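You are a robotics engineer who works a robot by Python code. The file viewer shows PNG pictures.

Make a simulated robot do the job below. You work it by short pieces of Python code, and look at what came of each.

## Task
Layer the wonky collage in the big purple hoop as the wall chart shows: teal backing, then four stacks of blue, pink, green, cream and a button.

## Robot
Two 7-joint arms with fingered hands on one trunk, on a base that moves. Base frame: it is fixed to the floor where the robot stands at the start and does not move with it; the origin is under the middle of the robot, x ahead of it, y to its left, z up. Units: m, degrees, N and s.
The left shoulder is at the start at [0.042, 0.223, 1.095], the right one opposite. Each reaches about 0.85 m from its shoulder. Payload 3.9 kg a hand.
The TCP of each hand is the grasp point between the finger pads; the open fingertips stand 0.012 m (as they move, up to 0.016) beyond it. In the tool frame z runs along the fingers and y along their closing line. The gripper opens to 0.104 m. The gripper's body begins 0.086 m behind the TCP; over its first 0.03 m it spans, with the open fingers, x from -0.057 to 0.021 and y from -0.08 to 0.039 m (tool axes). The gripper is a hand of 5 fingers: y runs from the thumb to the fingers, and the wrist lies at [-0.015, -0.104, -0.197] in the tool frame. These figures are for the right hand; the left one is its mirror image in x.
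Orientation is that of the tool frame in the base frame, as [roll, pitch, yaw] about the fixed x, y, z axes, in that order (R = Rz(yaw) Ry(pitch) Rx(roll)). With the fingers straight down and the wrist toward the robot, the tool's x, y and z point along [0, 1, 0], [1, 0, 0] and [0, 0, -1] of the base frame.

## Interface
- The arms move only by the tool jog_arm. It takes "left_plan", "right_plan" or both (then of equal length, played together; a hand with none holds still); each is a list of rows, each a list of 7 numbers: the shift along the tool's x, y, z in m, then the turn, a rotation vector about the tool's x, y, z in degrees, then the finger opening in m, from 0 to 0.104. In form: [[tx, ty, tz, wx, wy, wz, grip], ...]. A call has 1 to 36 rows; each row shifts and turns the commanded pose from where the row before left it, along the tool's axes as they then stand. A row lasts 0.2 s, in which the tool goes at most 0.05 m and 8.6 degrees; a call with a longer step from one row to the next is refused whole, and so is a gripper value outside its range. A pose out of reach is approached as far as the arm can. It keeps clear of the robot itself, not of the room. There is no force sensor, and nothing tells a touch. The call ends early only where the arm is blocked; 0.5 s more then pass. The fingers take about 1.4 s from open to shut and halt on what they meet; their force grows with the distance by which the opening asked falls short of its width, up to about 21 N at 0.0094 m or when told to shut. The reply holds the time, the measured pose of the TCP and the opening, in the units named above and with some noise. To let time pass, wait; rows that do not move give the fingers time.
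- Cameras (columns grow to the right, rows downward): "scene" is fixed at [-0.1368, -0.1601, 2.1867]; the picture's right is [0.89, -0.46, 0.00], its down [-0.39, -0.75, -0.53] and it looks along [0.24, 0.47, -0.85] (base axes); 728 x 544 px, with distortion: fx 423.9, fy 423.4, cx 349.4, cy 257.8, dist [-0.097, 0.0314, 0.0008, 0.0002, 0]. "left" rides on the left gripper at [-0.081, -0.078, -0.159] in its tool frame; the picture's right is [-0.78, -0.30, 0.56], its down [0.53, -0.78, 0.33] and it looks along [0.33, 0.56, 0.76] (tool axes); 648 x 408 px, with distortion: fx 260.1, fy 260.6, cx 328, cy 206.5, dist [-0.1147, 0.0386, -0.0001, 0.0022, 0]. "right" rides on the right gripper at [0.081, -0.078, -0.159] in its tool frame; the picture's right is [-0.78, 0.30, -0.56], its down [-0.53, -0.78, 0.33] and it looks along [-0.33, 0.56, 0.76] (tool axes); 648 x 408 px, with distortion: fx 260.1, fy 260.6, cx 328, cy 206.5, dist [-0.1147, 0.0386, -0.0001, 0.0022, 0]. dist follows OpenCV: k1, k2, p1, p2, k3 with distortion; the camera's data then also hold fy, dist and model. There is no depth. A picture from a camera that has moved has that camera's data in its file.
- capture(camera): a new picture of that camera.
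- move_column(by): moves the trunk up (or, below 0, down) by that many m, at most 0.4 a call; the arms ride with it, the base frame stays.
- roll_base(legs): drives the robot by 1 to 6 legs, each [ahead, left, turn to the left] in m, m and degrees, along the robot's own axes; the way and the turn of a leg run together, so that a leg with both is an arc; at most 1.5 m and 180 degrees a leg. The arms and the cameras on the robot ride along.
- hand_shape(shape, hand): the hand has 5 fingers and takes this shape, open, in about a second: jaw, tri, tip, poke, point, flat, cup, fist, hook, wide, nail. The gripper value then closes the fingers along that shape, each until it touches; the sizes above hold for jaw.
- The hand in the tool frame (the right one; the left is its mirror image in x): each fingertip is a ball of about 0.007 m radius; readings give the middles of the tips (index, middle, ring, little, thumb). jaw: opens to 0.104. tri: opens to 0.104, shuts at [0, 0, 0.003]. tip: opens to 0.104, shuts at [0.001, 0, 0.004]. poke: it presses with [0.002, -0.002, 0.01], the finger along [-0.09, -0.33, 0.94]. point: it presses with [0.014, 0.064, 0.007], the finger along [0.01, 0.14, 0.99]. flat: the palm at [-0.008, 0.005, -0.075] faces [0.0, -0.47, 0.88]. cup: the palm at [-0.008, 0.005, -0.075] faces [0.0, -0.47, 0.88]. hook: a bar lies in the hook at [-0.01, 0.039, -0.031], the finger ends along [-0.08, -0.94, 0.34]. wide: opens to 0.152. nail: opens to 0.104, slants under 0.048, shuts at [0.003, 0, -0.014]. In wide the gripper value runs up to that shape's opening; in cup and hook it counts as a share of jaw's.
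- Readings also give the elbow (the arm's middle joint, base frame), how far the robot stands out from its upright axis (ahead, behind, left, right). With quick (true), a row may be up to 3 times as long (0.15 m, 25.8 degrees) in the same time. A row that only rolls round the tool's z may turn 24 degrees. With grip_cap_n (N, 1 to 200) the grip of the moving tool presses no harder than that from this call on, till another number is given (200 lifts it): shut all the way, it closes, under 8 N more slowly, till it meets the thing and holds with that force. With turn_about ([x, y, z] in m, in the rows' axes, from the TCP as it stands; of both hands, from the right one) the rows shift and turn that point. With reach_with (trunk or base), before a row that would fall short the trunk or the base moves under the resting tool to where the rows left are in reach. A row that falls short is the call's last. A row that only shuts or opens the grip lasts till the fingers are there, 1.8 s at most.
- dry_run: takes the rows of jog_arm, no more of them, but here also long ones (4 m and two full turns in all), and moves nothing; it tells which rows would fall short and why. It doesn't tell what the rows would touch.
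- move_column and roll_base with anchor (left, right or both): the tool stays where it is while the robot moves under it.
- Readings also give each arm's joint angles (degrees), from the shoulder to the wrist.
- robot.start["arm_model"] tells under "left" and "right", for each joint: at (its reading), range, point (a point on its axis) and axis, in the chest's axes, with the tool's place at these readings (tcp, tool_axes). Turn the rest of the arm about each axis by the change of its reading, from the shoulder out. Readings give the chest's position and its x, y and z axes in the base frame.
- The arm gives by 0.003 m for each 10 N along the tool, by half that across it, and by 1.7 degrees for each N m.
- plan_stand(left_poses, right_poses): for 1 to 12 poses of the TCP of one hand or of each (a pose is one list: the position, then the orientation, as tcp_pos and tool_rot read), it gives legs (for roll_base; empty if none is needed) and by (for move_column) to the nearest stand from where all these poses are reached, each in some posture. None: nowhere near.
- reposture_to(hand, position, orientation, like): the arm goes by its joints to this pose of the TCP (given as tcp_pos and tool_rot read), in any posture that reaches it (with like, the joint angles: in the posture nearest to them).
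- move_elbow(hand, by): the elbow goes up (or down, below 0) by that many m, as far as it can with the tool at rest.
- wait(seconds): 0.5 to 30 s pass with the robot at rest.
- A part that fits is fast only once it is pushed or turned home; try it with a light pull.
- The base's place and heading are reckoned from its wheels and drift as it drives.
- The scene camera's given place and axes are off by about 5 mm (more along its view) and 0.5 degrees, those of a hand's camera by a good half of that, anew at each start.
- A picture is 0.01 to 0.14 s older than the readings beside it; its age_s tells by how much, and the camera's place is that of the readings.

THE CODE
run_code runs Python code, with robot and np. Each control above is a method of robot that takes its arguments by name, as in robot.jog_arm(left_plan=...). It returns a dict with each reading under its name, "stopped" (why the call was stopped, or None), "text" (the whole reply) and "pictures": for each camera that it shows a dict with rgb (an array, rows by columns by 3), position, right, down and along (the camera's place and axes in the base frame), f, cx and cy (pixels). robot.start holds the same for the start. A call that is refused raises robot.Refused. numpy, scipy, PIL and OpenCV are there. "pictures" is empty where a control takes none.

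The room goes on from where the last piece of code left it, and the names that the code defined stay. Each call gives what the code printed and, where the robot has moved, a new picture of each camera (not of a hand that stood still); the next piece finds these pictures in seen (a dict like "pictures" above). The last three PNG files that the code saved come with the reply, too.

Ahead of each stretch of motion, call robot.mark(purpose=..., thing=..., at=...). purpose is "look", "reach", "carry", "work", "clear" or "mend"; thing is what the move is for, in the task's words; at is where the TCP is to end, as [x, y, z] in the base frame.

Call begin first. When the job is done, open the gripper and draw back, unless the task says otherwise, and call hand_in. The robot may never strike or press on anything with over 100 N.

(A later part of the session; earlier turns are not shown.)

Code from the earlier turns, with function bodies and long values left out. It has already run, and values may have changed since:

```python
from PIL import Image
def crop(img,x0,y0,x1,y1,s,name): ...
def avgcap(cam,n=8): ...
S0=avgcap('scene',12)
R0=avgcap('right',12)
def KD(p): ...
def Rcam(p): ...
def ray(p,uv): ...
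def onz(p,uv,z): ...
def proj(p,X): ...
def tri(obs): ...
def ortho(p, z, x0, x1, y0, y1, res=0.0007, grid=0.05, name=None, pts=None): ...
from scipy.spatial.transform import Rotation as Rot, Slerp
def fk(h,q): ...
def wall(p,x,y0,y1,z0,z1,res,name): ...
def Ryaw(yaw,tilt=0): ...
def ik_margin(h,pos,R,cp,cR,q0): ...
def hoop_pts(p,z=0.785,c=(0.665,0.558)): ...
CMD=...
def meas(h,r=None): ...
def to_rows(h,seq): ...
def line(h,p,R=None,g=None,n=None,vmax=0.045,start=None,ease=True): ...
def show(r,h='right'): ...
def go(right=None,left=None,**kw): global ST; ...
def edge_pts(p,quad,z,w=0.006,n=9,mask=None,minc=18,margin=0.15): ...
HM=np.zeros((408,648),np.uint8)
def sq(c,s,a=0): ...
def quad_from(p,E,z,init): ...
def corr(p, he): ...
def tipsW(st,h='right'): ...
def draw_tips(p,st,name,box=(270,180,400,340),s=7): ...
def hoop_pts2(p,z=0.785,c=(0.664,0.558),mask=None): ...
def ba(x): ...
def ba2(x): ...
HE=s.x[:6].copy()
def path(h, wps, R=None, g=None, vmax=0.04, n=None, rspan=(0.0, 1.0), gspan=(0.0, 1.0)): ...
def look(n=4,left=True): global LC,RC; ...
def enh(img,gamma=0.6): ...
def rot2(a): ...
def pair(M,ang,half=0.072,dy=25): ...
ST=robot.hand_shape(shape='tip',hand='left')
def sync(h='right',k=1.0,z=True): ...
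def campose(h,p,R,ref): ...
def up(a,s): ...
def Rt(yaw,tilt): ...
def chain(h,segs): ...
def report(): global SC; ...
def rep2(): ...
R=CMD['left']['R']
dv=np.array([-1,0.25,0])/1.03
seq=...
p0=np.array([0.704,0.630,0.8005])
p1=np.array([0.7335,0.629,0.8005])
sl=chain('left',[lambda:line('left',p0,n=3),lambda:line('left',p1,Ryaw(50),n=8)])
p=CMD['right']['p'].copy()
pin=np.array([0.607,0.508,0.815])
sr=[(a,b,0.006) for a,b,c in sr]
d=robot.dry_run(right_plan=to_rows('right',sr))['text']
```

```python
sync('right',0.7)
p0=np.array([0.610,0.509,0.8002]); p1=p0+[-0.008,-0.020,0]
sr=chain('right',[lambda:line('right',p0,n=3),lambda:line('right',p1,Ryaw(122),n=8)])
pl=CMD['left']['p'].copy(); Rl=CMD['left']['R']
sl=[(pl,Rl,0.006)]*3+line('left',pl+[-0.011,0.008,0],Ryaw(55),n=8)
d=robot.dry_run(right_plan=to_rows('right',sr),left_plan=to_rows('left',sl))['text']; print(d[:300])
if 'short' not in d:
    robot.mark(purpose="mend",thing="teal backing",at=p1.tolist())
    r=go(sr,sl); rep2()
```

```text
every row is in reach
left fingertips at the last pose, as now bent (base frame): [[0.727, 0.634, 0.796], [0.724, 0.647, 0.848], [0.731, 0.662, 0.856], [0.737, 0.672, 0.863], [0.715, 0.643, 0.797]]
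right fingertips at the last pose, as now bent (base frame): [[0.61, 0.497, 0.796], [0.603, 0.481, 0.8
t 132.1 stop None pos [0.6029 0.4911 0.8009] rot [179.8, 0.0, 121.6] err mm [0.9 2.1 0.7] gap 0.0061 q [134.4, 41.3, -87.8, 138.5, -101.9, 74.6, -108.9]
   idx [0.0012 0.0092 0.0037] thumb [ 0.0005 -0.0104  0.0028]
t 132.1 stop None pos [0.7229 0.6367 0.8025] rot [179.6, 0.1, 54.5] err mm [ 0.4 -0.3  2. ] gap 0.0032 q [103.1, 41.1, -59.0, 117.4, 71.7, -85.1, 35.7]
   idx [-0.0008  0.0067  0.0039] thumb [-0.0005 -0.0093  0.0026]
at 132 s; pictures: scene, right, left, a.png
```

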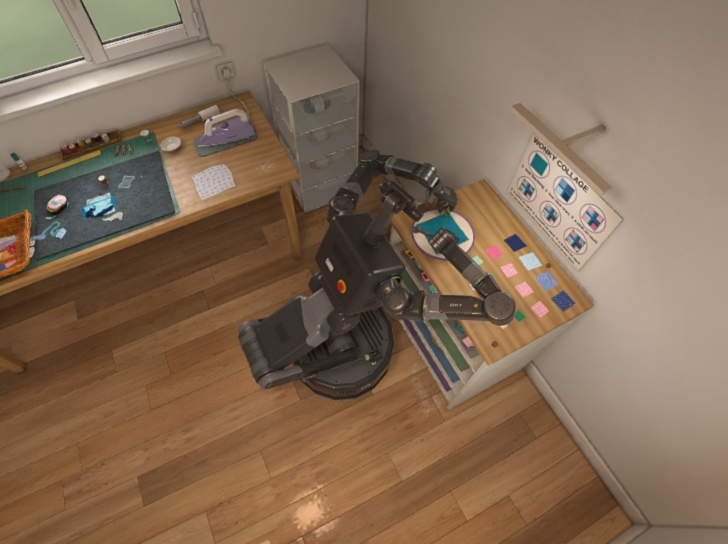

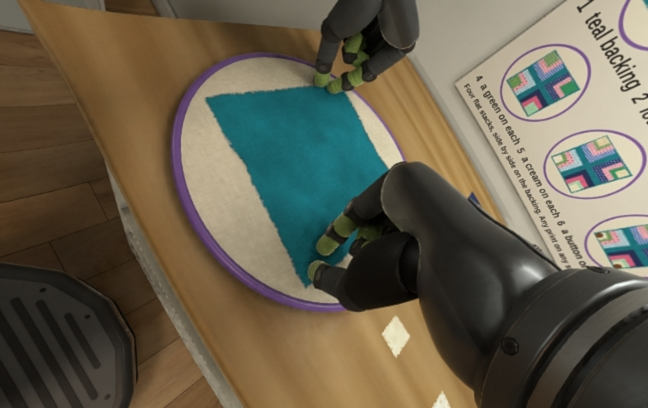

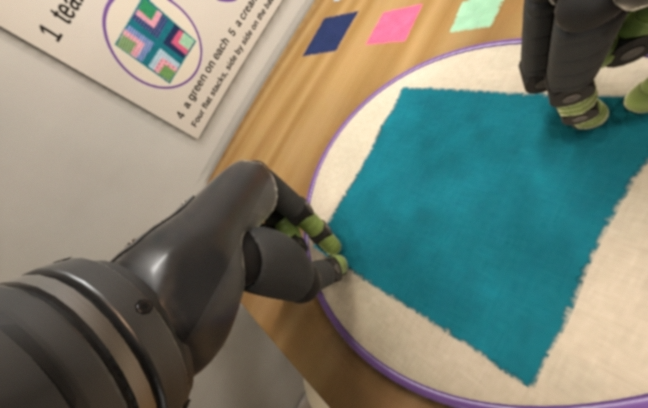

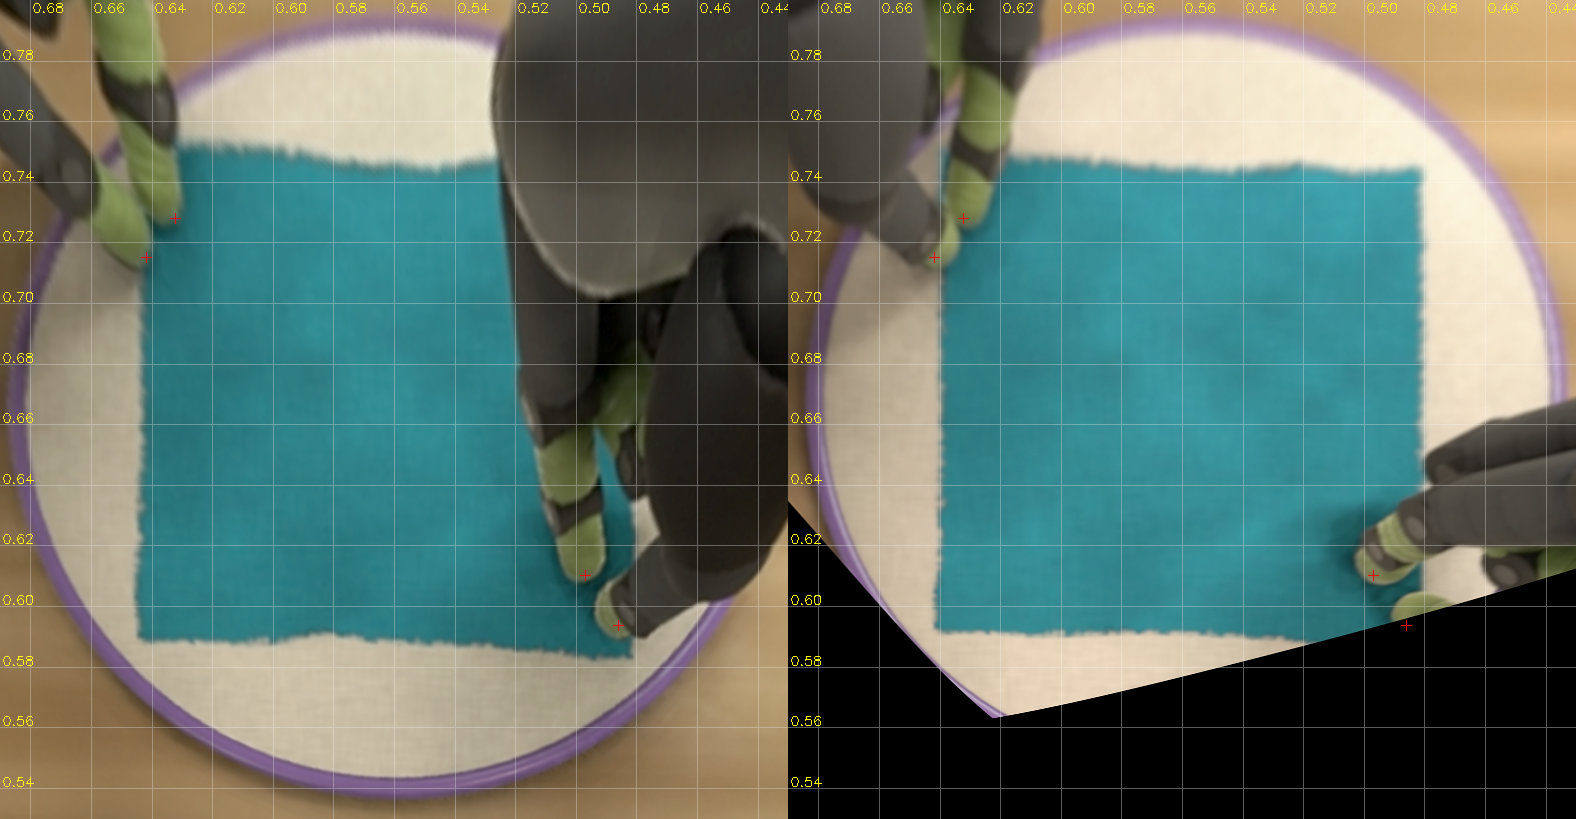

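```python
ZT=0.7805
init={'b1':((0.903,0.386),0.068,1),'b2':((0.903,0.288),0.068,-5),'b3':((0.902,0.188),0.068,-2),'b4':((0.902,0.09),0.068,4),
'p1':((0.799,0.388),0.052,1),'p2':((0.799,0.296),0.052,-4),'p3':((0.798,0.199),0.052,-1),'p4':((0.797,0.106),0.052,4),
'g1':((0.711,0.388),0.037,2),'g2':((0.709,0.30),0.037,-3),'g3':((0.708,0.211),0.037,0),'g4':((0.707,0.121),0.037,4),
'c1':((0.634,0.39),0.028,1),'c2':((0.633,0.301),0.028,-3),'c3':((0.632,0.212),0.028,-1),'c4':((0.632,0.121),0.028,4)}
def qinfo(q):
    c=q.mean(0); e=[q[1]-q[0],q[2]-q[1],q[3]-q[2],q[0]-q[3]]; base=[-90,180,90,0]
    a=[(np.degrees(np.arctan2(v[1],v[0]))-b+180)%360-180 for v,b in zip(e,base)]
    return c,float(np.mean(a)),np.array([np.linalg.norm(v) for v in e])
def fitq(p,q0,z,mask=None,w=0.006,it=2,n=9):
    q=np.array(q0)
    for i in range(it):
        E=edge_pts(p,q,z,w=w if i==0 else min(w,0.004),mask=mask,n=n)
        if len(E)<8: return None,0
        q=quad_from(p,E,z,q)
    return q,np.bincount(E[:,0].astype(int),minlength=4)
R0c=corr(R0,HE); MAP={}
for k,(c,s_,a) in init.items():
    src=R0c if k[1]!='1' else S0
    q,n=fitq(src,sq(np.array(c)+([0.003,-0.001] if k[1]!='1' else 0),s_,a),ZT)
    if k[1]=='1': q=q+[0.005,-0.001]
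    else: q=q+[0.002,0.0]
    MAP[k]=q; c,a,L=qinfo(q); print(k,np.round(c,4),round(a,1),np.round(L*1000,1),n)
POBS=np.array([0.70,0.785,0.885]); ROBS=Rot.from_euler('x',-30,degrees=True).as_matrix()@Ryaw(60)
c,a,L=qinfo(MAP['b2'])
pr=CMD['right']['p'].copy(); pl=CMD['left']['p'].copy()
sr=path('right',[pr+[0.002,-0.001,0.02],[0.70,0.43,0.86],[c[0]-0.02,c[1]+0.012,0.85],[c[0],c[1],0.83]],Ryaw(90+a),0.028,n=16,rspan=(0.15,0.9),gspan=(0.3,0.45))
sl=path('left',[pl+[0,0.002,0.02],[0.712,0.70,0.865],POBS],ROBS,0.02,n=16,rspan=(0.2,1),gspan=(0.4,0.5))
d=robot.dry_run(right_plan=to_rows('right',sr),left_plan=to_rows('left',sl))['text']; print(d[:300])
if 'short' not in d:
    robot.mark(purpose="reach",thing="light blue square",at=[c[0],c[1],0.79])
    r=go(sr,sl); look(6)
    ortho(RC,ZT,0.84,0.98,0.22,0.44,res=0.0002,grid=0.02,name='a.png',pts=np.r_[tipsW(ST)[[0,4]],np.c_[MAP['b2'],[0]*4]])
    ortho(LC,0.791,0.53,0.80,0.43,0.69,res=0.00033,grid=0.02,name='b.png')
```

```text
b1 [0.9078 0.3849] 1.4 [68.9 66.2 67.1 65.6] [9 9 9 9]
b2 [0.9093 0.2884] -6.3 [69.6 70.3 66.4 69.9] [6 9 9 0]
b3 [0.9077 0.1877] -2.0 [65.8 69.9 70.6 66.8] [9 9 9 9]
b4 [0.9077 0.0893] 4.0 [66.5 67.5 66.7 70.5] [9 9 9 9]
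p1 [0.8035 0.3873] 1.2 [51.  51.2 53.2 53. ] [9 9 9 9]
p2 [0.8054 0.2946] -6.1 [50.  51.7 52.3 53.1] [9 9 9 9]
p3 [0.8032 0.1991] -1.8 [51.7 55.3 51.6 52.6] [9 9 9 9]
p4 [0.8027 0.1046] 5.7 [48.8 50.1 53.1 51.7] [9 9 9 9]
g1 [0.715  0.3874] 3.7 [37.5 37.8 37.7 36.5] [9 9 9 9]
g2 [0.7144 0.2995] -5.0 [37.6 36.3 32.9 36.3] [9 9 9 9]
g3 [0.7134 0.2103] -0.2 [37.7 37.2 38.  33.1] [9 9 9 9]
g4 [0.713  0.1206] 4.5 [34.7 35.7 36.5 35.7] [9 9 9 9]
c1 [0.6399 0.3895] 0.9 [26.7 28.  26.2 26.1] [9 9 9 9]
c2 [0.6392 0.2998] -5.8 [25.5 26.4 28.6 28.5] [9 9 9 9]
c3 [0.6384 0.2106] -3.1 [26.  27.6 27.8 26.7] [9 9 9 9]
c4 [0.6373 0.1203] 5.5 [25.4 25.7 26.3 26.1] [9 9 9 9]
every row is in reach
left fingertips at the last pose, as now bent (base frame): [[0.706, 0.78, 0.883], [0.701, 0.818, 0.922], [0.707, 0.836, 0.92], [0.711, 0.848, 0.922], [0.692, 0.789, 0.88]]
right fingertips at the last pose, as now bent (base frame): [[0.919, 0.289, 0.826], [0.904, 0.281, 0.877
t 135.8 stop None pos [0.9094 0.2899 0.8293] rot [-180.0, -0.1, 83.8] err mm [ 0.1  1.5 -0.7] gap 0.0263 q [129.0, 40.8, -93.3, 76.9, -105.1, 72.3, -135.2]
   idx [-0.001   0.0195  0.0039] thumb [ 0.0001 -0.0227  0.0039]
t 135.8 stop None pos [0.7018 0.7877 0.8844] rot [163.8, 25.7, 56.4] err mm [ 1.8  2.7 -0.6] gap 0.0195 q [85.7, 74.9, -34.3, 113.4, 109.5, -63.8, 16.3]
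   idx [-0.0006  0.017   0.0035] thumb [-0.0001 -0.0172  0.0033]
at 136 s; pictures: scene, right, left, a.png, b.png
```

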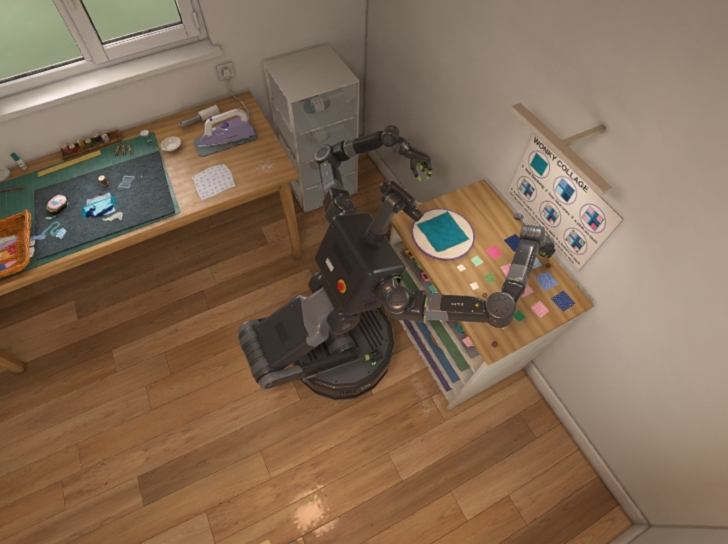

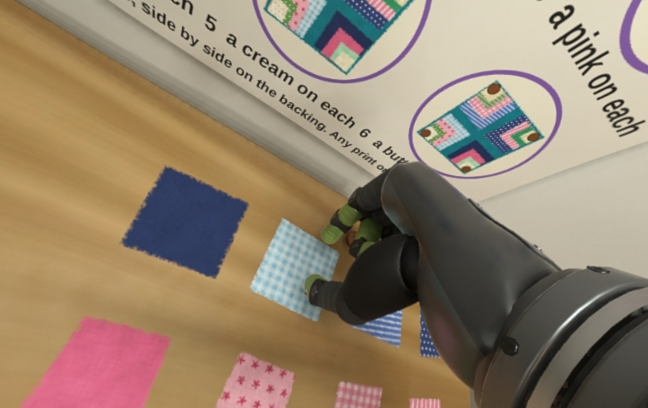

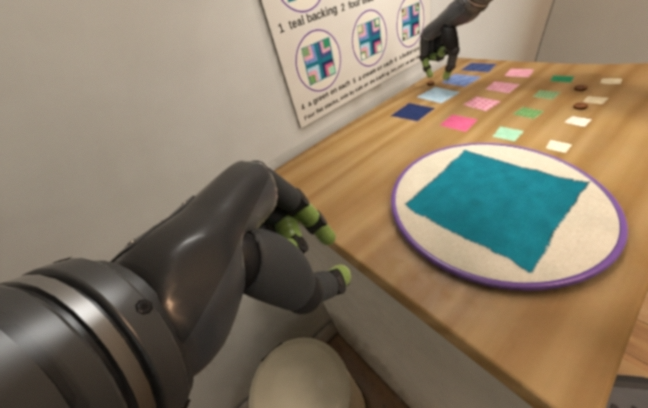

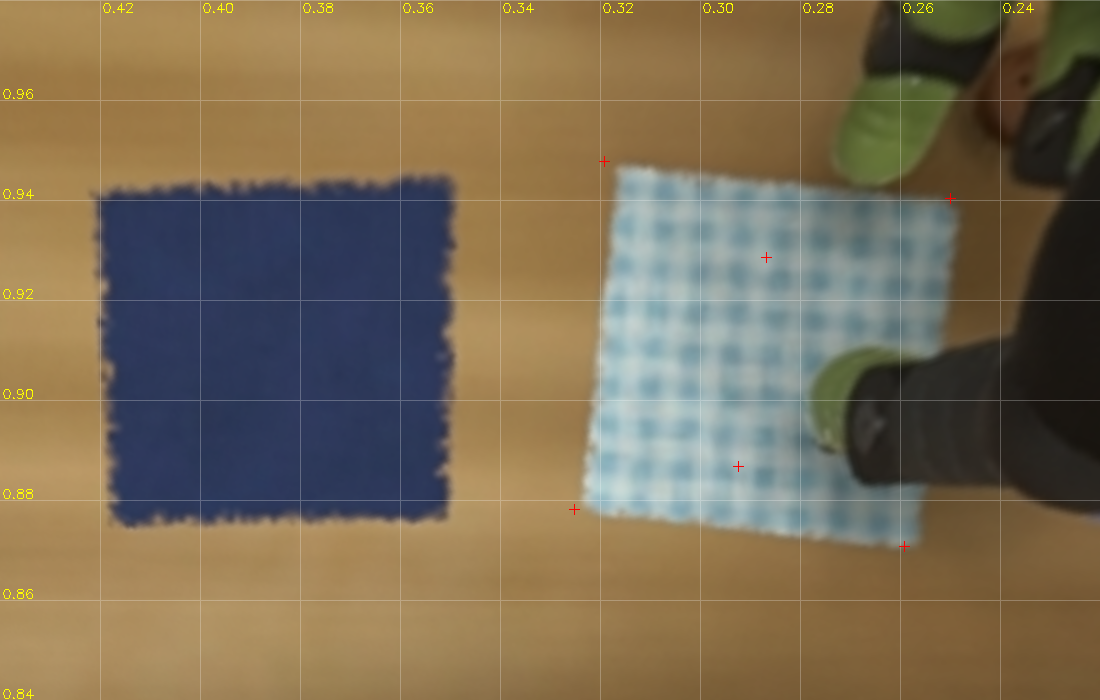

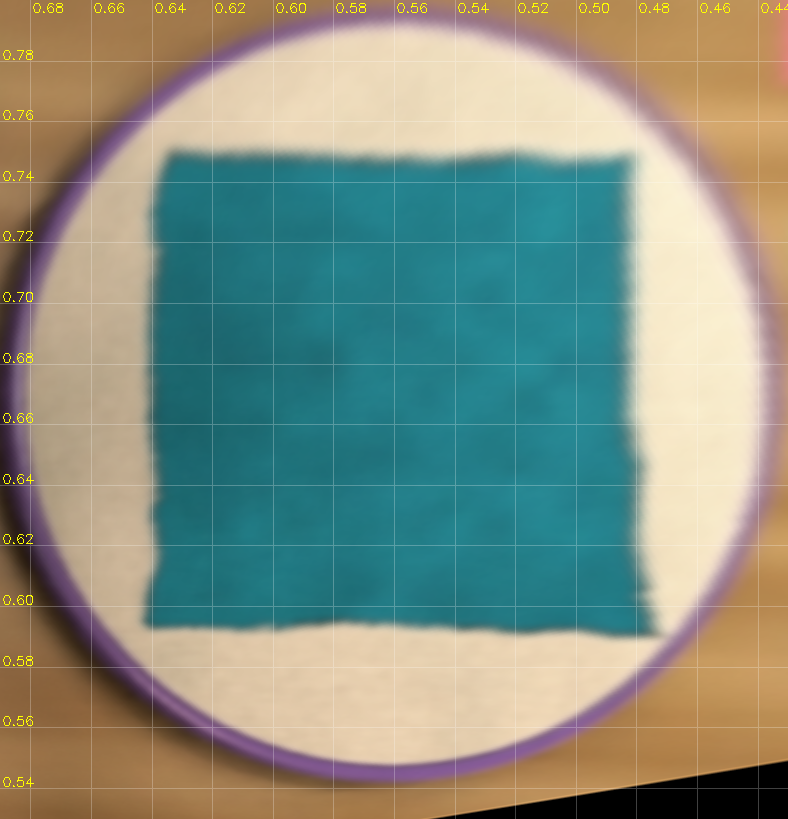

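```python
sync('right',0.7)
q,n=fitq(RC,MAP['b2'],ZT,mask=HM,w=0.005); MAP['b2']=q; c,a,L=qinfo(q); print(c,a,L,n)
q1,n=fitq(RC,MAP['b1'],ZT,mask=HM,w=0.005); MAP['b1']=q1; print(qinfo(q1),n)
R=Ryaw(90+a); p=np.array([c[0]+0.001,c[1],0.7900])
r=go(line('right',p,R,0.028,n=5)+[(p,R,g) for g in (0.028,0.02,0.012,0.004,0.0)],grip_cap_n=10); look(4)
def zoomR(name='a.png',box=(250,180,400,330),s=6): crop(enh(RC['rgb'],0.75),*box,s,name)
zoomR()
```

```text
[0.90871689 0.28626533] -6.649834290402495 [0.0686769  0.07026947 0.06726607 0.0688757 ] [6 0 5 9]
(array([0.90970634, 0.38478346]), 0.904340365217287, array([0.07128472, 0.06760216, 0.06640144, 0.06601654])) [9 9 9 9]
t 139.5 stop None pos [0.9086 0.2864 0.7933] rot [179.9, -0.2, 83.2] err mm [-1.1  0.1  3.3] gap 0.0 q [125.6, 42.3, -94.4, 79.5, -108.0, 69.3, -132.3]
   idx [0.0025 0.006  0.005 ] thumb [ 0.0002 -0.0063  0.0041]
at 140 s; pictures: scene, right, a.png
```

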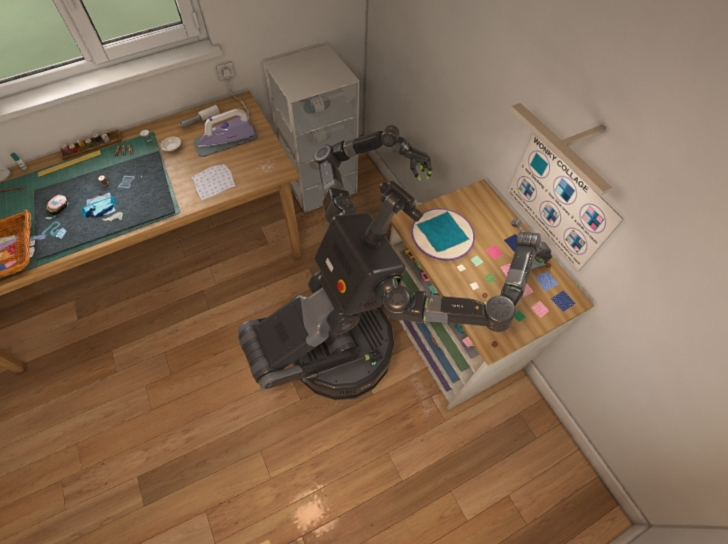

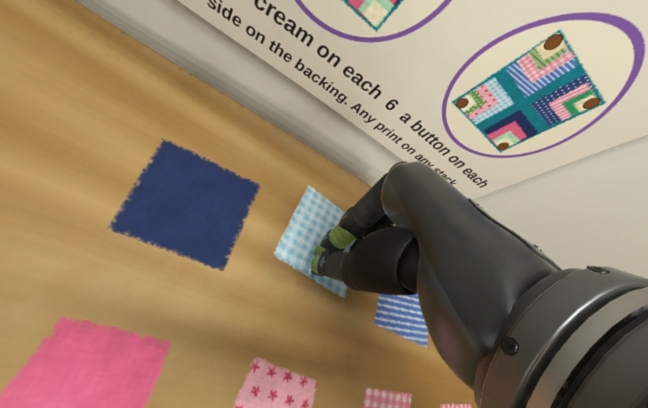

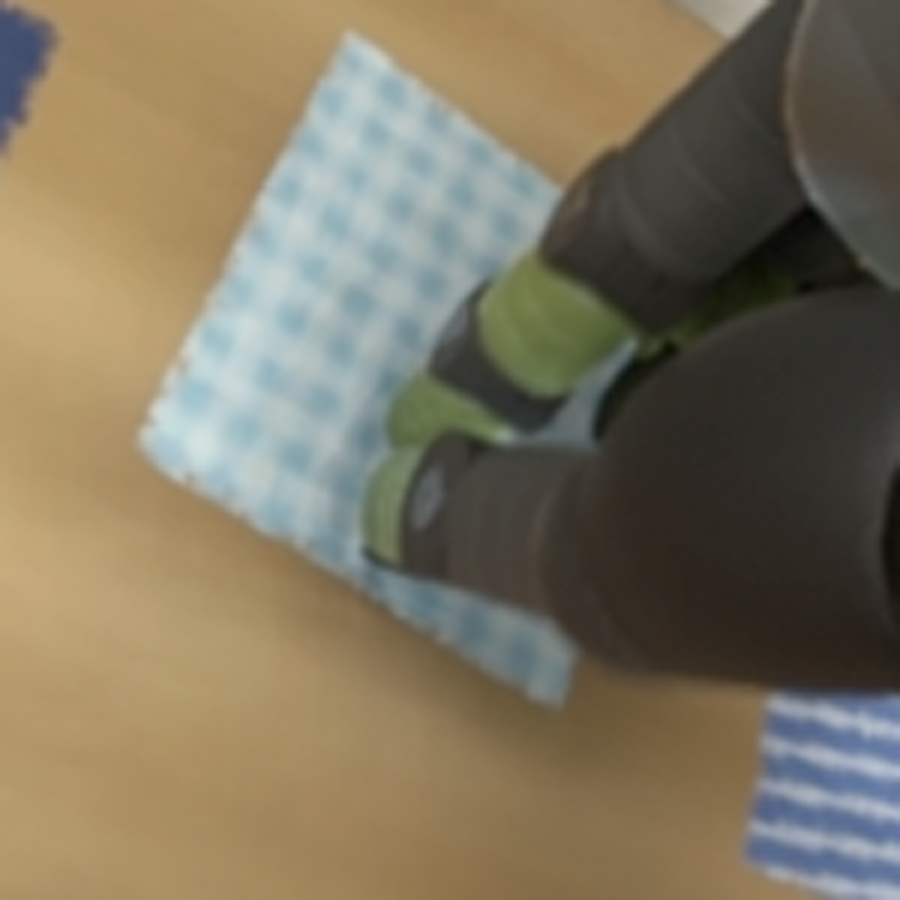

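```python
q,n=fitq(RC,MAP['b2']+[0.015,-0.002],ZT,mask=HM,w=0.006); MAP['b2']=q; c,a,L=qinfo(q); print(c,a,L,n)
R=Rt(90+a,2.0); p0=CMD['right']['p'].copy(); p=np.array([c[0]+0.001,c[1],0.7897])
robot.mark(purpose="mend",thing="light blue square",at=p.tolist())
up1=p0+[0.002,0,0.008]; up2=np.r_[p[:2],0.801]
seq=[(up1,CMD['right']['R'],0.0),(0.5*(up1+up2),R,0.014),(up2,R,0.028),(up2,R,0.041)]
seq+=line('right',p,R,0.041,n=4,start=(up2,R,0.041))
r=go(seq); look(3); A1=enh(RC['rgb'],0.75)[180:330,250:400].copy()
r=go([(p,R,g) for g in (0.033,0.025,0.017,0.009,0.0)]); look(3); A2=enh(RC['rgb'],0.75)[180:330,250:400].copy()
Image.fromarray(np.hstack([up(A1,5),up(A2,5)])).save('a.png')
```

```text
[0.92700008 0.28395714] -8.735173792937736 [0.06693666 0.06871888 0.0688473  0.06862006] [2 0 4 9]
t 142.9 stop None pos [0.929  0.2836 0.793 ] rot [-178.3, 0.0, 80.9] err mm [ 1.  -0.4  3.3] gap 0.0385 q [126.4, 37.8, -96.9, 70.8, -104.6, 68.9, -134.6]
   idx [0.0005 0.0269 0.0035] thumb [ 0.0003 -0.0283  0.0029]
t 145.5 stop None pos [0.9283 0.2841 0.7915] rot [-178.0, -0.1, 81.0] err mm [0.3 0.1 1.8] gap 0.0066 q [126.4, 37.8, -96.9, 70.8, -104.5, 69.0, -134.7]
   idx [0.0019 0.0065 0.0035] thumb [ 0.0001 -0.0077  0.0021]
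at 145 s; pictures: scene, right, a.png
```

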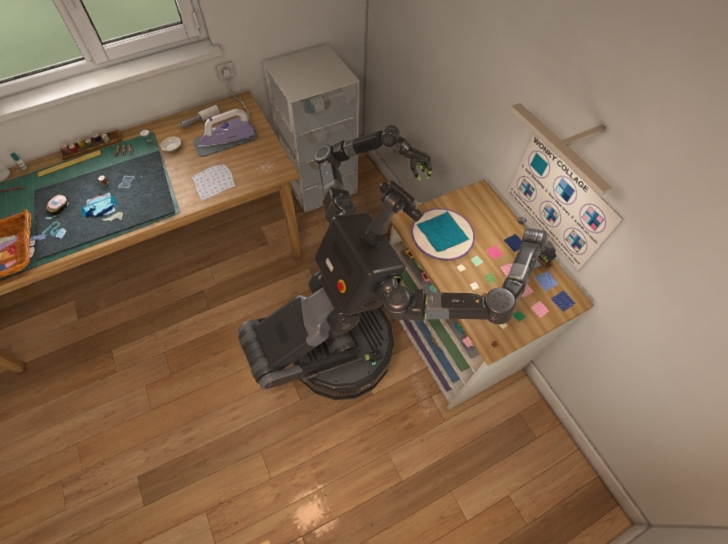

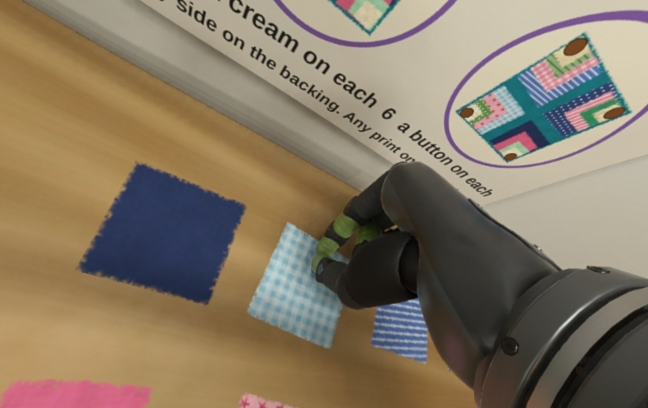

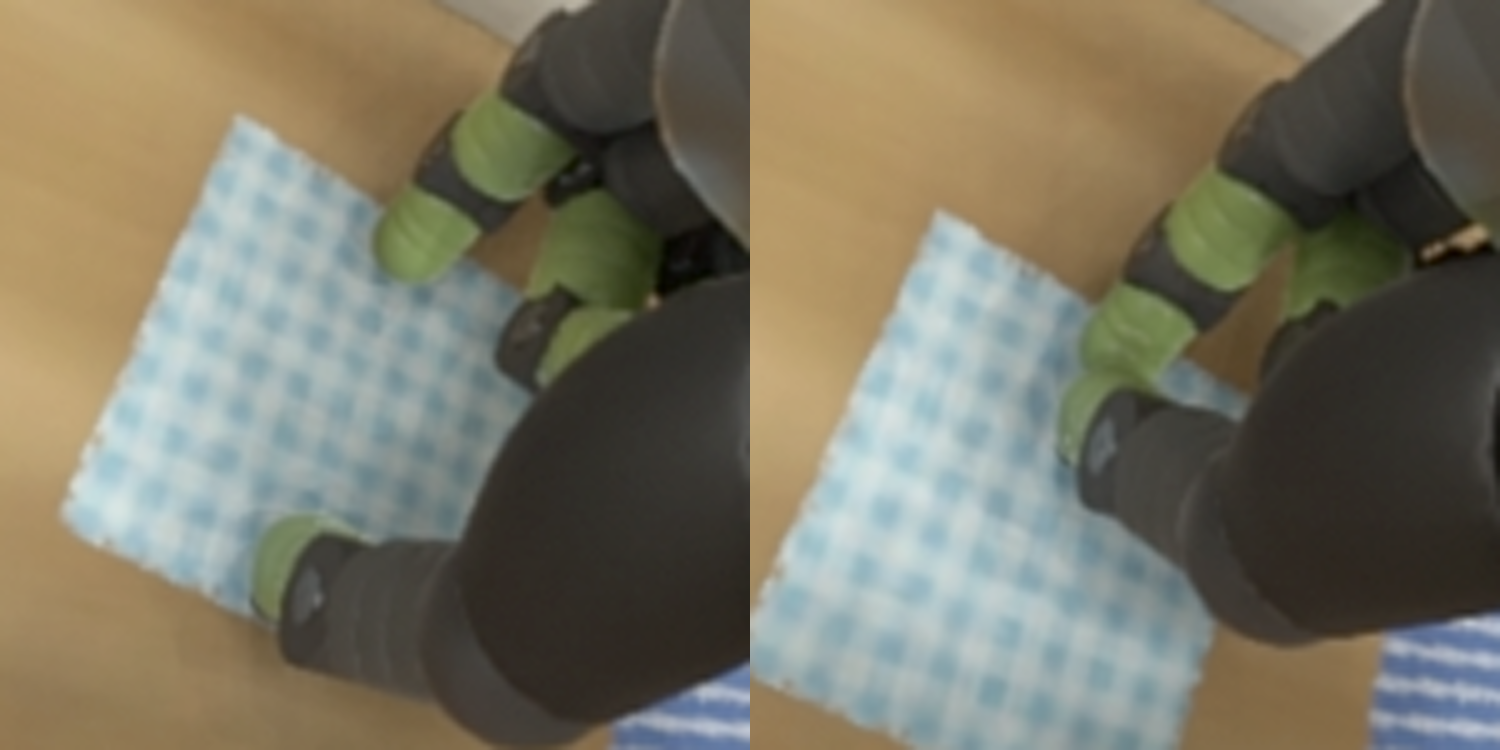

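```python
q,n=fitq(RC,MAP['b2']+[-0.021,0.003],ZT,mask=HM,w=0.006); MAP['b2']=q; c,a,L=qinfo(q); print(c,a,L,n)
R=Rt(90+a,1.0); p0=CMD['right']['p'].copy(); p=np.array([c[0]+0.0005,c[1],0.787])
robot.mark(purpose="mend",thing="light blue square",at=p.tolist())
up1=p0+[-0.002,0,0.008]; up2=np.r_[p[:2],0.799]
seq=[(up1,CMD['right']['R'],0.0),(0.5*(up1+up2),R,0.014),(up2,R,0.028),(up2,R,0.041)]
r=go(seq,grip_cap_n=200); look(2); A0=enh(RC['rgb'],0.75)[180:330,250:400].copy()
r=go(line('right',p,R,0.041,n=4)); look(3); A1=enh(RC['rgb'],0.75)[180:330,250:400].copy()
Image.fromarray(np.hstack([up(A0,5),up(A1,5)])).save('a.png')
```

```text
[0.90631844 0.28623226] -7.8721132000380365 [0.06713571 0.06802353 0.06859747 0.06980259] [4 0 3 9]
t 147.1 stop None pos [0.9055 0.2872 0.7989] rot [-179.0, -0.2, 82.0] err mm [-1.3  1.  -0.1] gap 0.0392 q [127.9, 41.5, -96.7, 78.5, -105.7, 70.2, -131.7]
   idx [-0.0001  0.0274  0.0039] thumb [-0.0007 -0.0285  0.0026]
t 148.3 stop None pos [0.9079 0.2866 0.7924] rot [-179.6, -0.2, 82.0] err mm [1.1 0.4 5.4] gap 0.0404 q [126.9, 41.8, -96.9, 79.1, -106.9, 68.9, -130.8]
   idx [-0.0001  0.0274  0.0039] thumb [ 0.0001 -0.0289  0.003 ]
at 148 s; pictures: scene, right, a.png
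```

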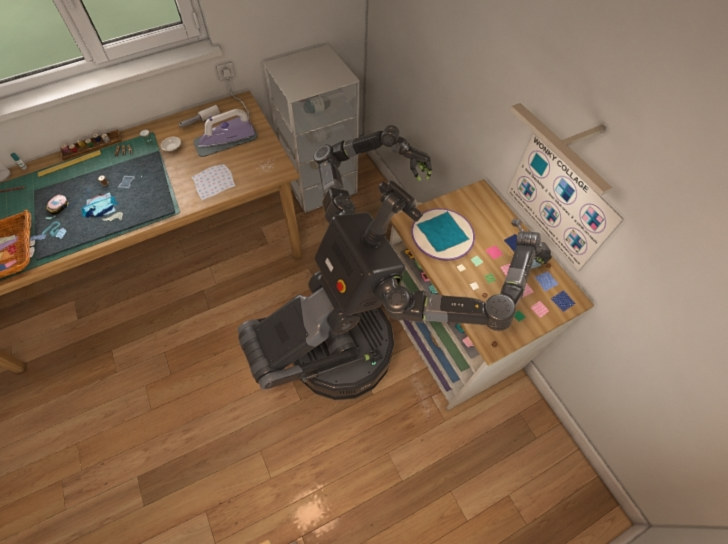

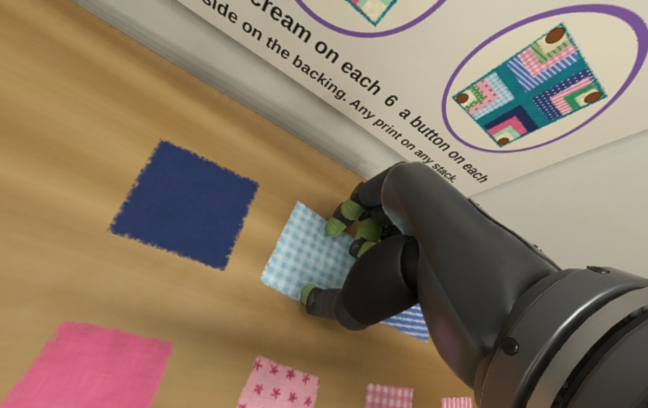

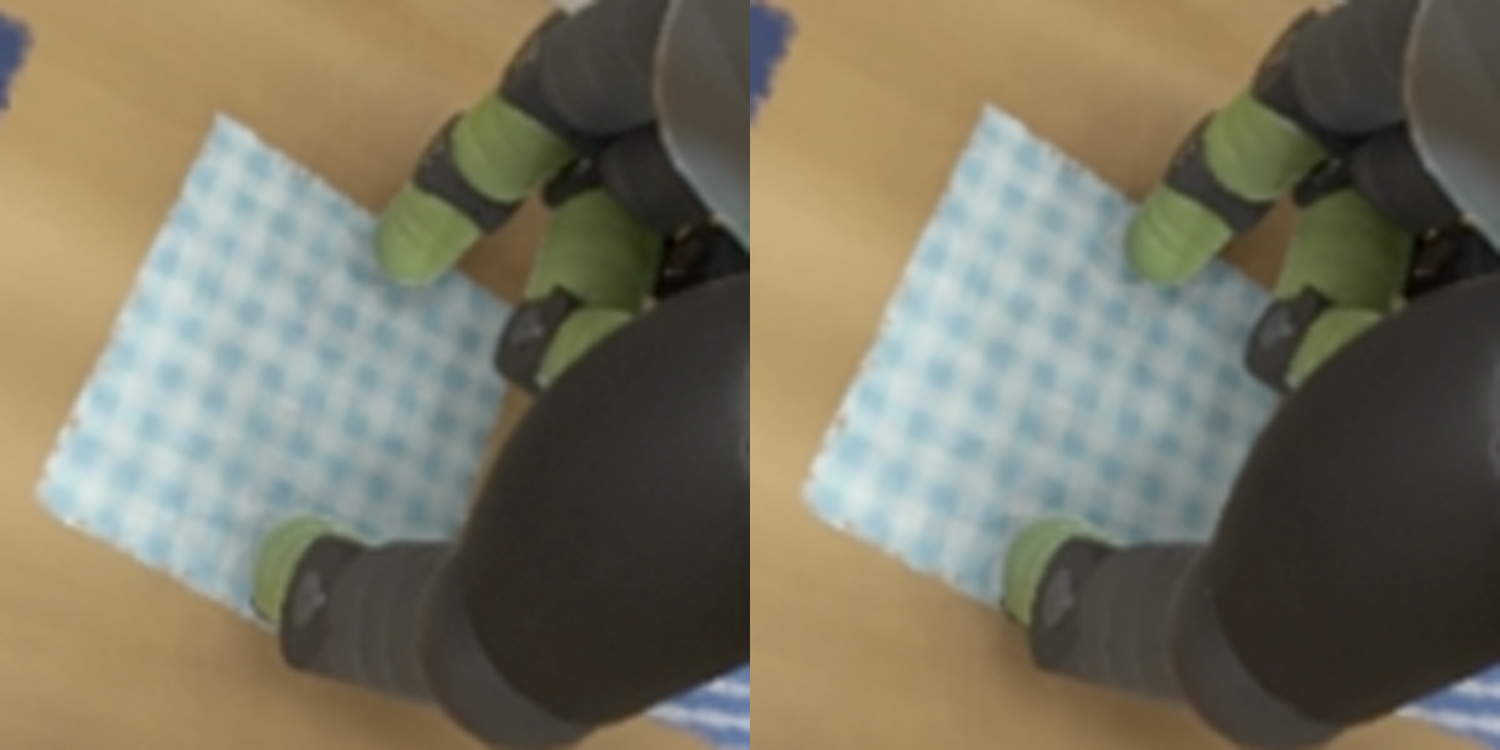

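```python
R=Rt(90+a,0.6)
r=go([(p,R,g) for g in (0.041,0.033,0.025,0.017,0.009,0.0)]); look(3); zoomR()
```

```text
t 150.3 stop None pos [0.9076 0.2872 0.7899] rot [-179.7, -0.4, 82.0] err mm [0.8 1.  2.9] gap 0.0116 q [126.8, 42.0, -97.0, 79.5, -107.2, 68.7, -130.3]
   idx [0.0017 0.0072 0.0022] thumb [ 0.0017 -0.0072  0.001 ]
at 150 s; pictures: scene, right, a.png
```

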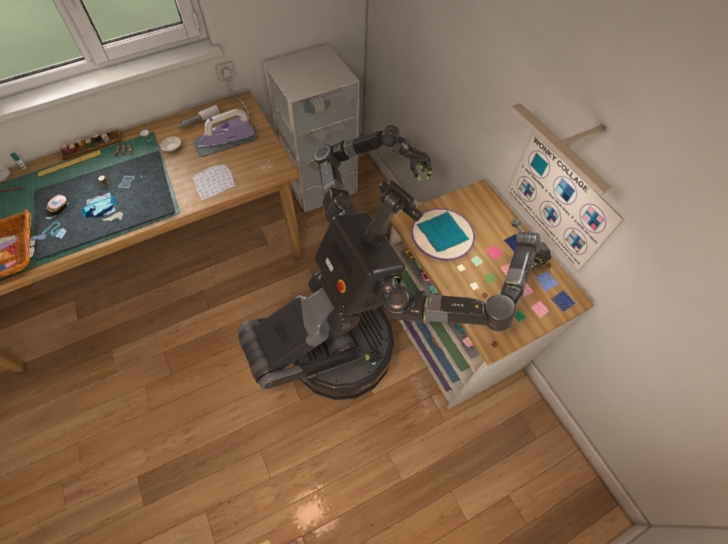

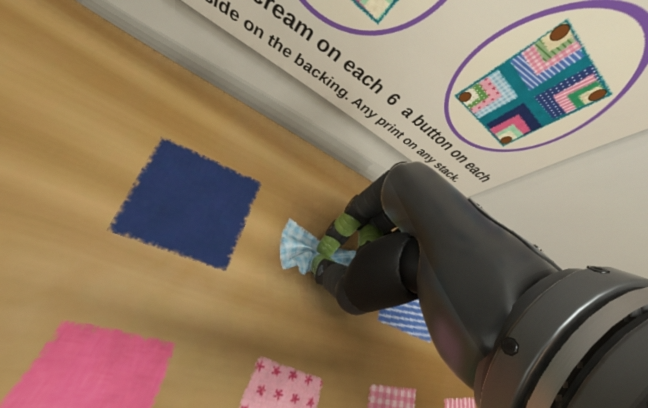

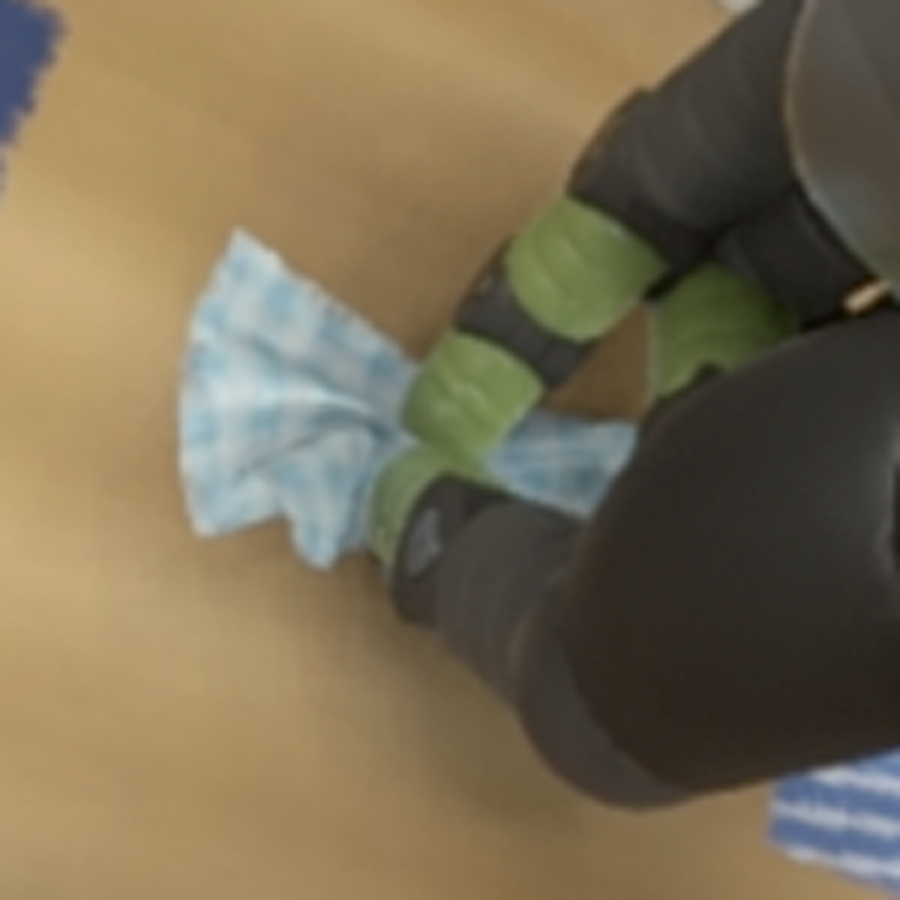

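```python
tgt=np.array([0.626,0.603]); p=CMD['right']['p'].copy()
robot.mark(purpose="carry",thing="light blue square",at=[*tgt,0.803])
seq=path('right',[p+[-0.003,0.003,0.03],[0.85,0.35,0.85],[0.68,0.545,0.853],[*(tgt+[0.004,-0.004]),0.838],[*tgt,0.825]],Rt(90,0.5),vmax=0.042,rspan=(0.2,0.9))
d=robot.dry_run(right_plan=to_rows('right',seq))['text']; print(d[:300],len(seq))
if 'short' not in d:
    r=go(seq); look(5); zoomR()
    crop(enh(LC['rgb'],0.7),440,150,620,290,6,'b.png')
    ortho(RC,0.791,0.55,0.78,0.50,0.69,res=0.00022,grid=0.02,name='c.png',pts=tipsW(ST)[[0,4]])
```

```text
every row is in reach
right fingertips at the last pose, as now bent (base frame): [[0.634, 0.606, 0.823], [0.625, 0.596, 0.884], [0.622, 0.579, 0.89], [0.621, 0.567, 0.895], [0.62, 0.605, 0.825]] 17
t 154.8 stop None pos [0.6264 0.6027 0.8258] rot [-179.5, 0.2, 89.7] err mm [ 0.4 -0.3  0.8] gap 0.0047 q [139.4, 8.5, -88.4, 116.1, -98.7, 94.7, -72.6]
   idx [0.0023 0.0068 0.0032] thumb [ 0.0011 -0.0052  0.0008]
at 156 s; pictures: scene, right, a.png, b.png, c.png
```

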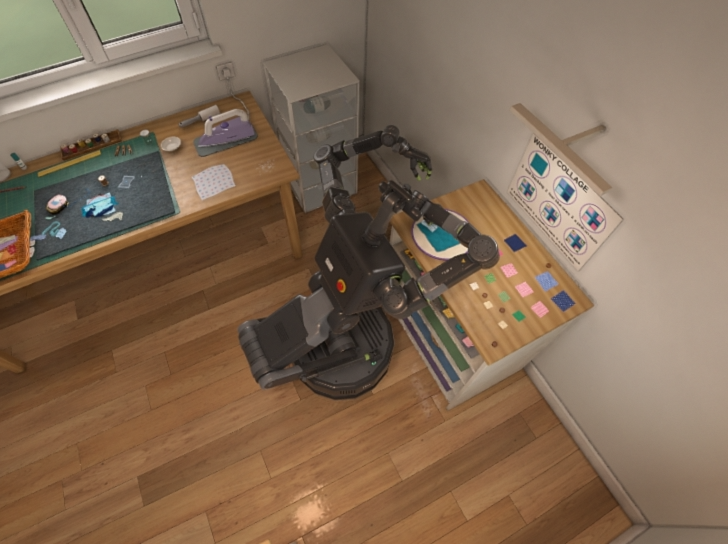

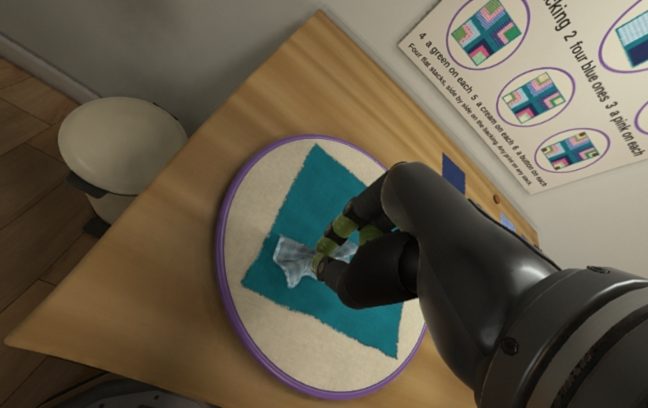

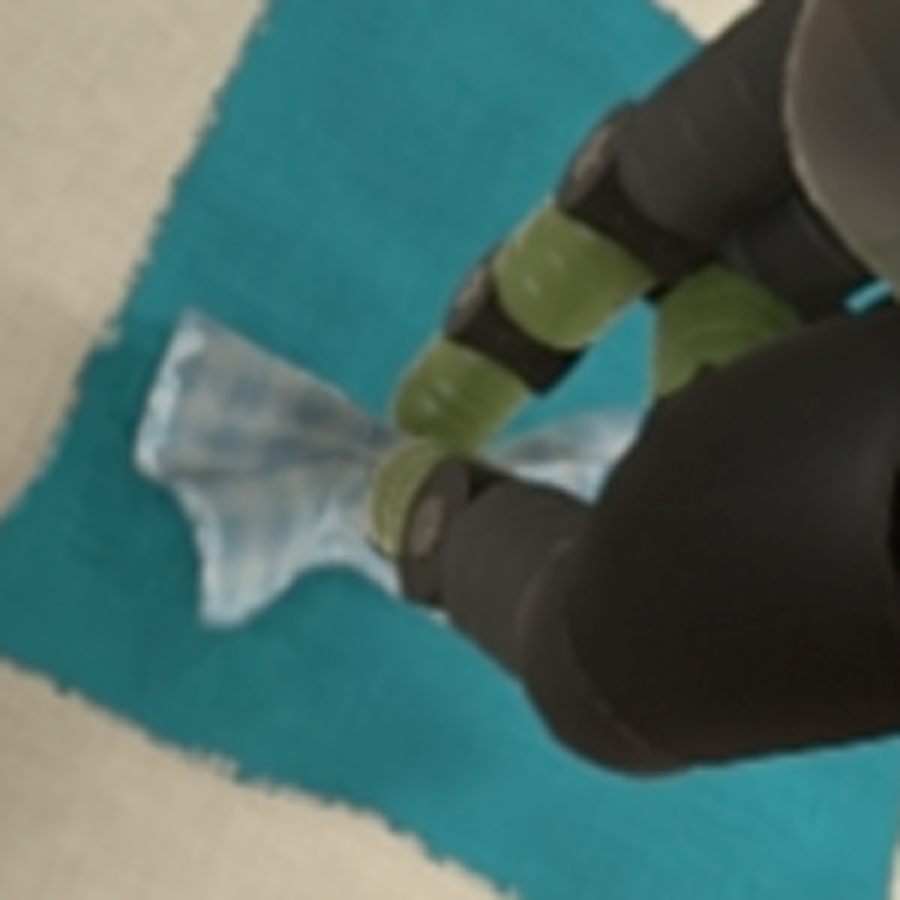

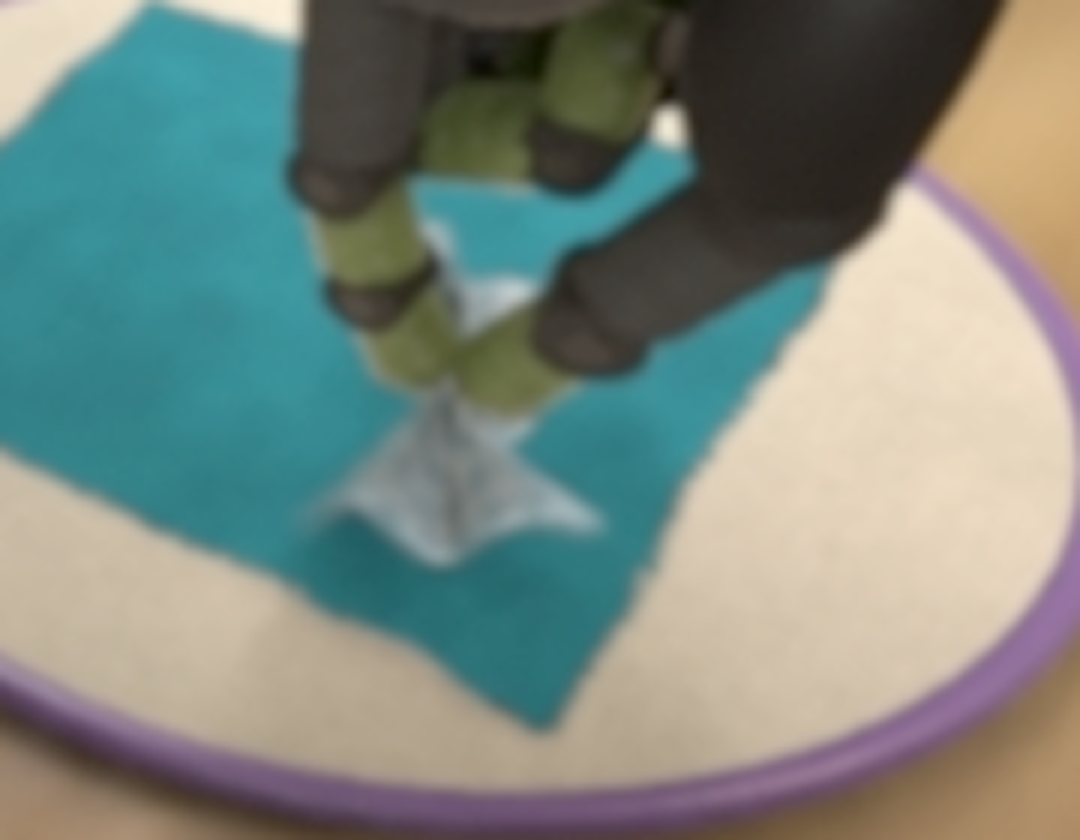

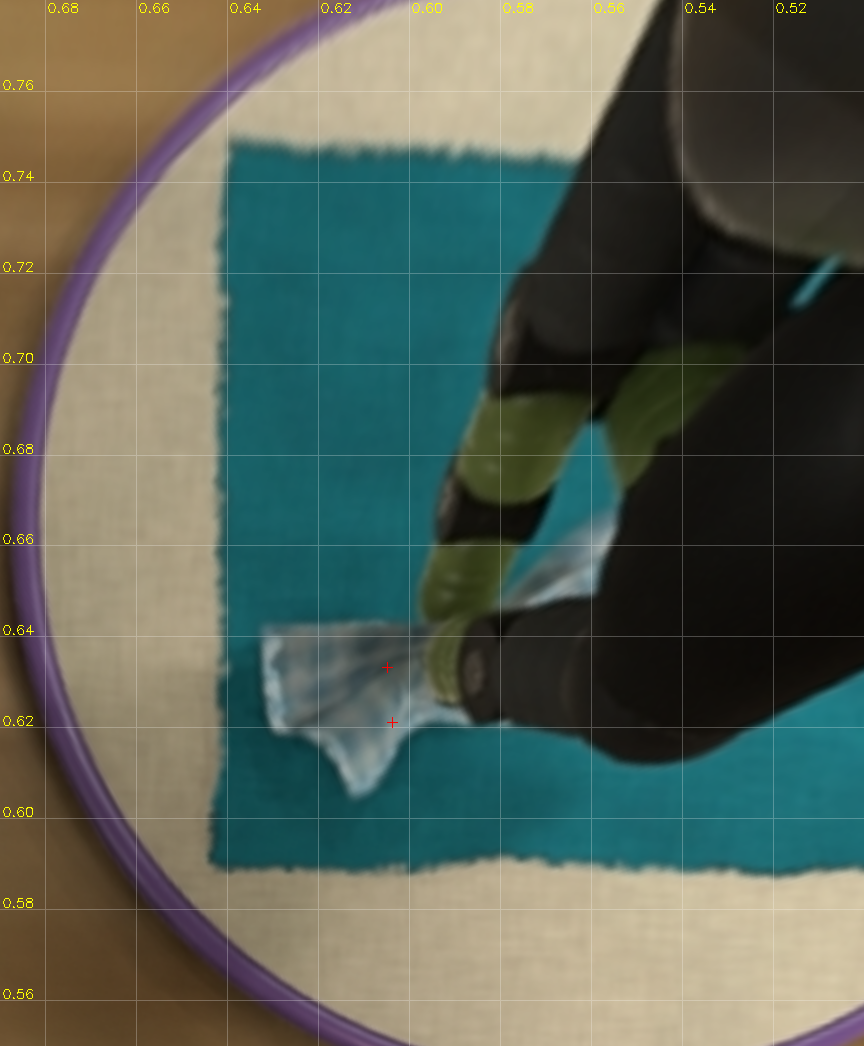

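```python
sync('right',0.7)
R=CMD['right']['R']; p=np.array([0.626,0.604,0.8055])
r=go(line('right',p,R,n=4)); look(3); A0=enh(RC['rgb'],0.7)[190:320,255:385].copy(); B0=enh(LC['rgb'],0.7)[190:270,470:570].copy()
r=go([(p,R,0.02),(p,R,0.04)]); look(3); look(3); A1=enh(RC['rgb'],0.7)[190:320,255:385].copy(); B1=enh(LC['rgb'],0.7)[190:270,470:570].copy()
Image.fromarray(np.vstack([np.hstack([up(A0,5),up(A1,5)]),np.hstack([up(B0,6.5),up(B1,6.5)])])).save('a.png')
```

```text
t 159.5 stop None pos [0.6273 0.6052 0.8054] rot [-179.5, 0.2, 89.7] err mm [ 1.3  1.2 -0.1] gap 0.0046 q [137.6, 7.8, -90.5, 117.2, -101.2, 93.8, -70.6]
   idx [0.0023 0.0068 0.0032] thumb [-0.0001 -0.0051  0.0009]
t 161.4 stop None pos [0.6271 0.6054 0.8054] rot [-179.5, 0.2, 89.7] err mm [ 1.1  1.4 -0.1] gap 0.0407 q [137.6, 7.7, -90.4, 117.2, -101.2, 93.8, -70.6]
   idx [0.     0.0273 0.0043] thumb [-0.0003 -0.0278  0.0032]
at 161 s; pictures: scene, right, a.png
```

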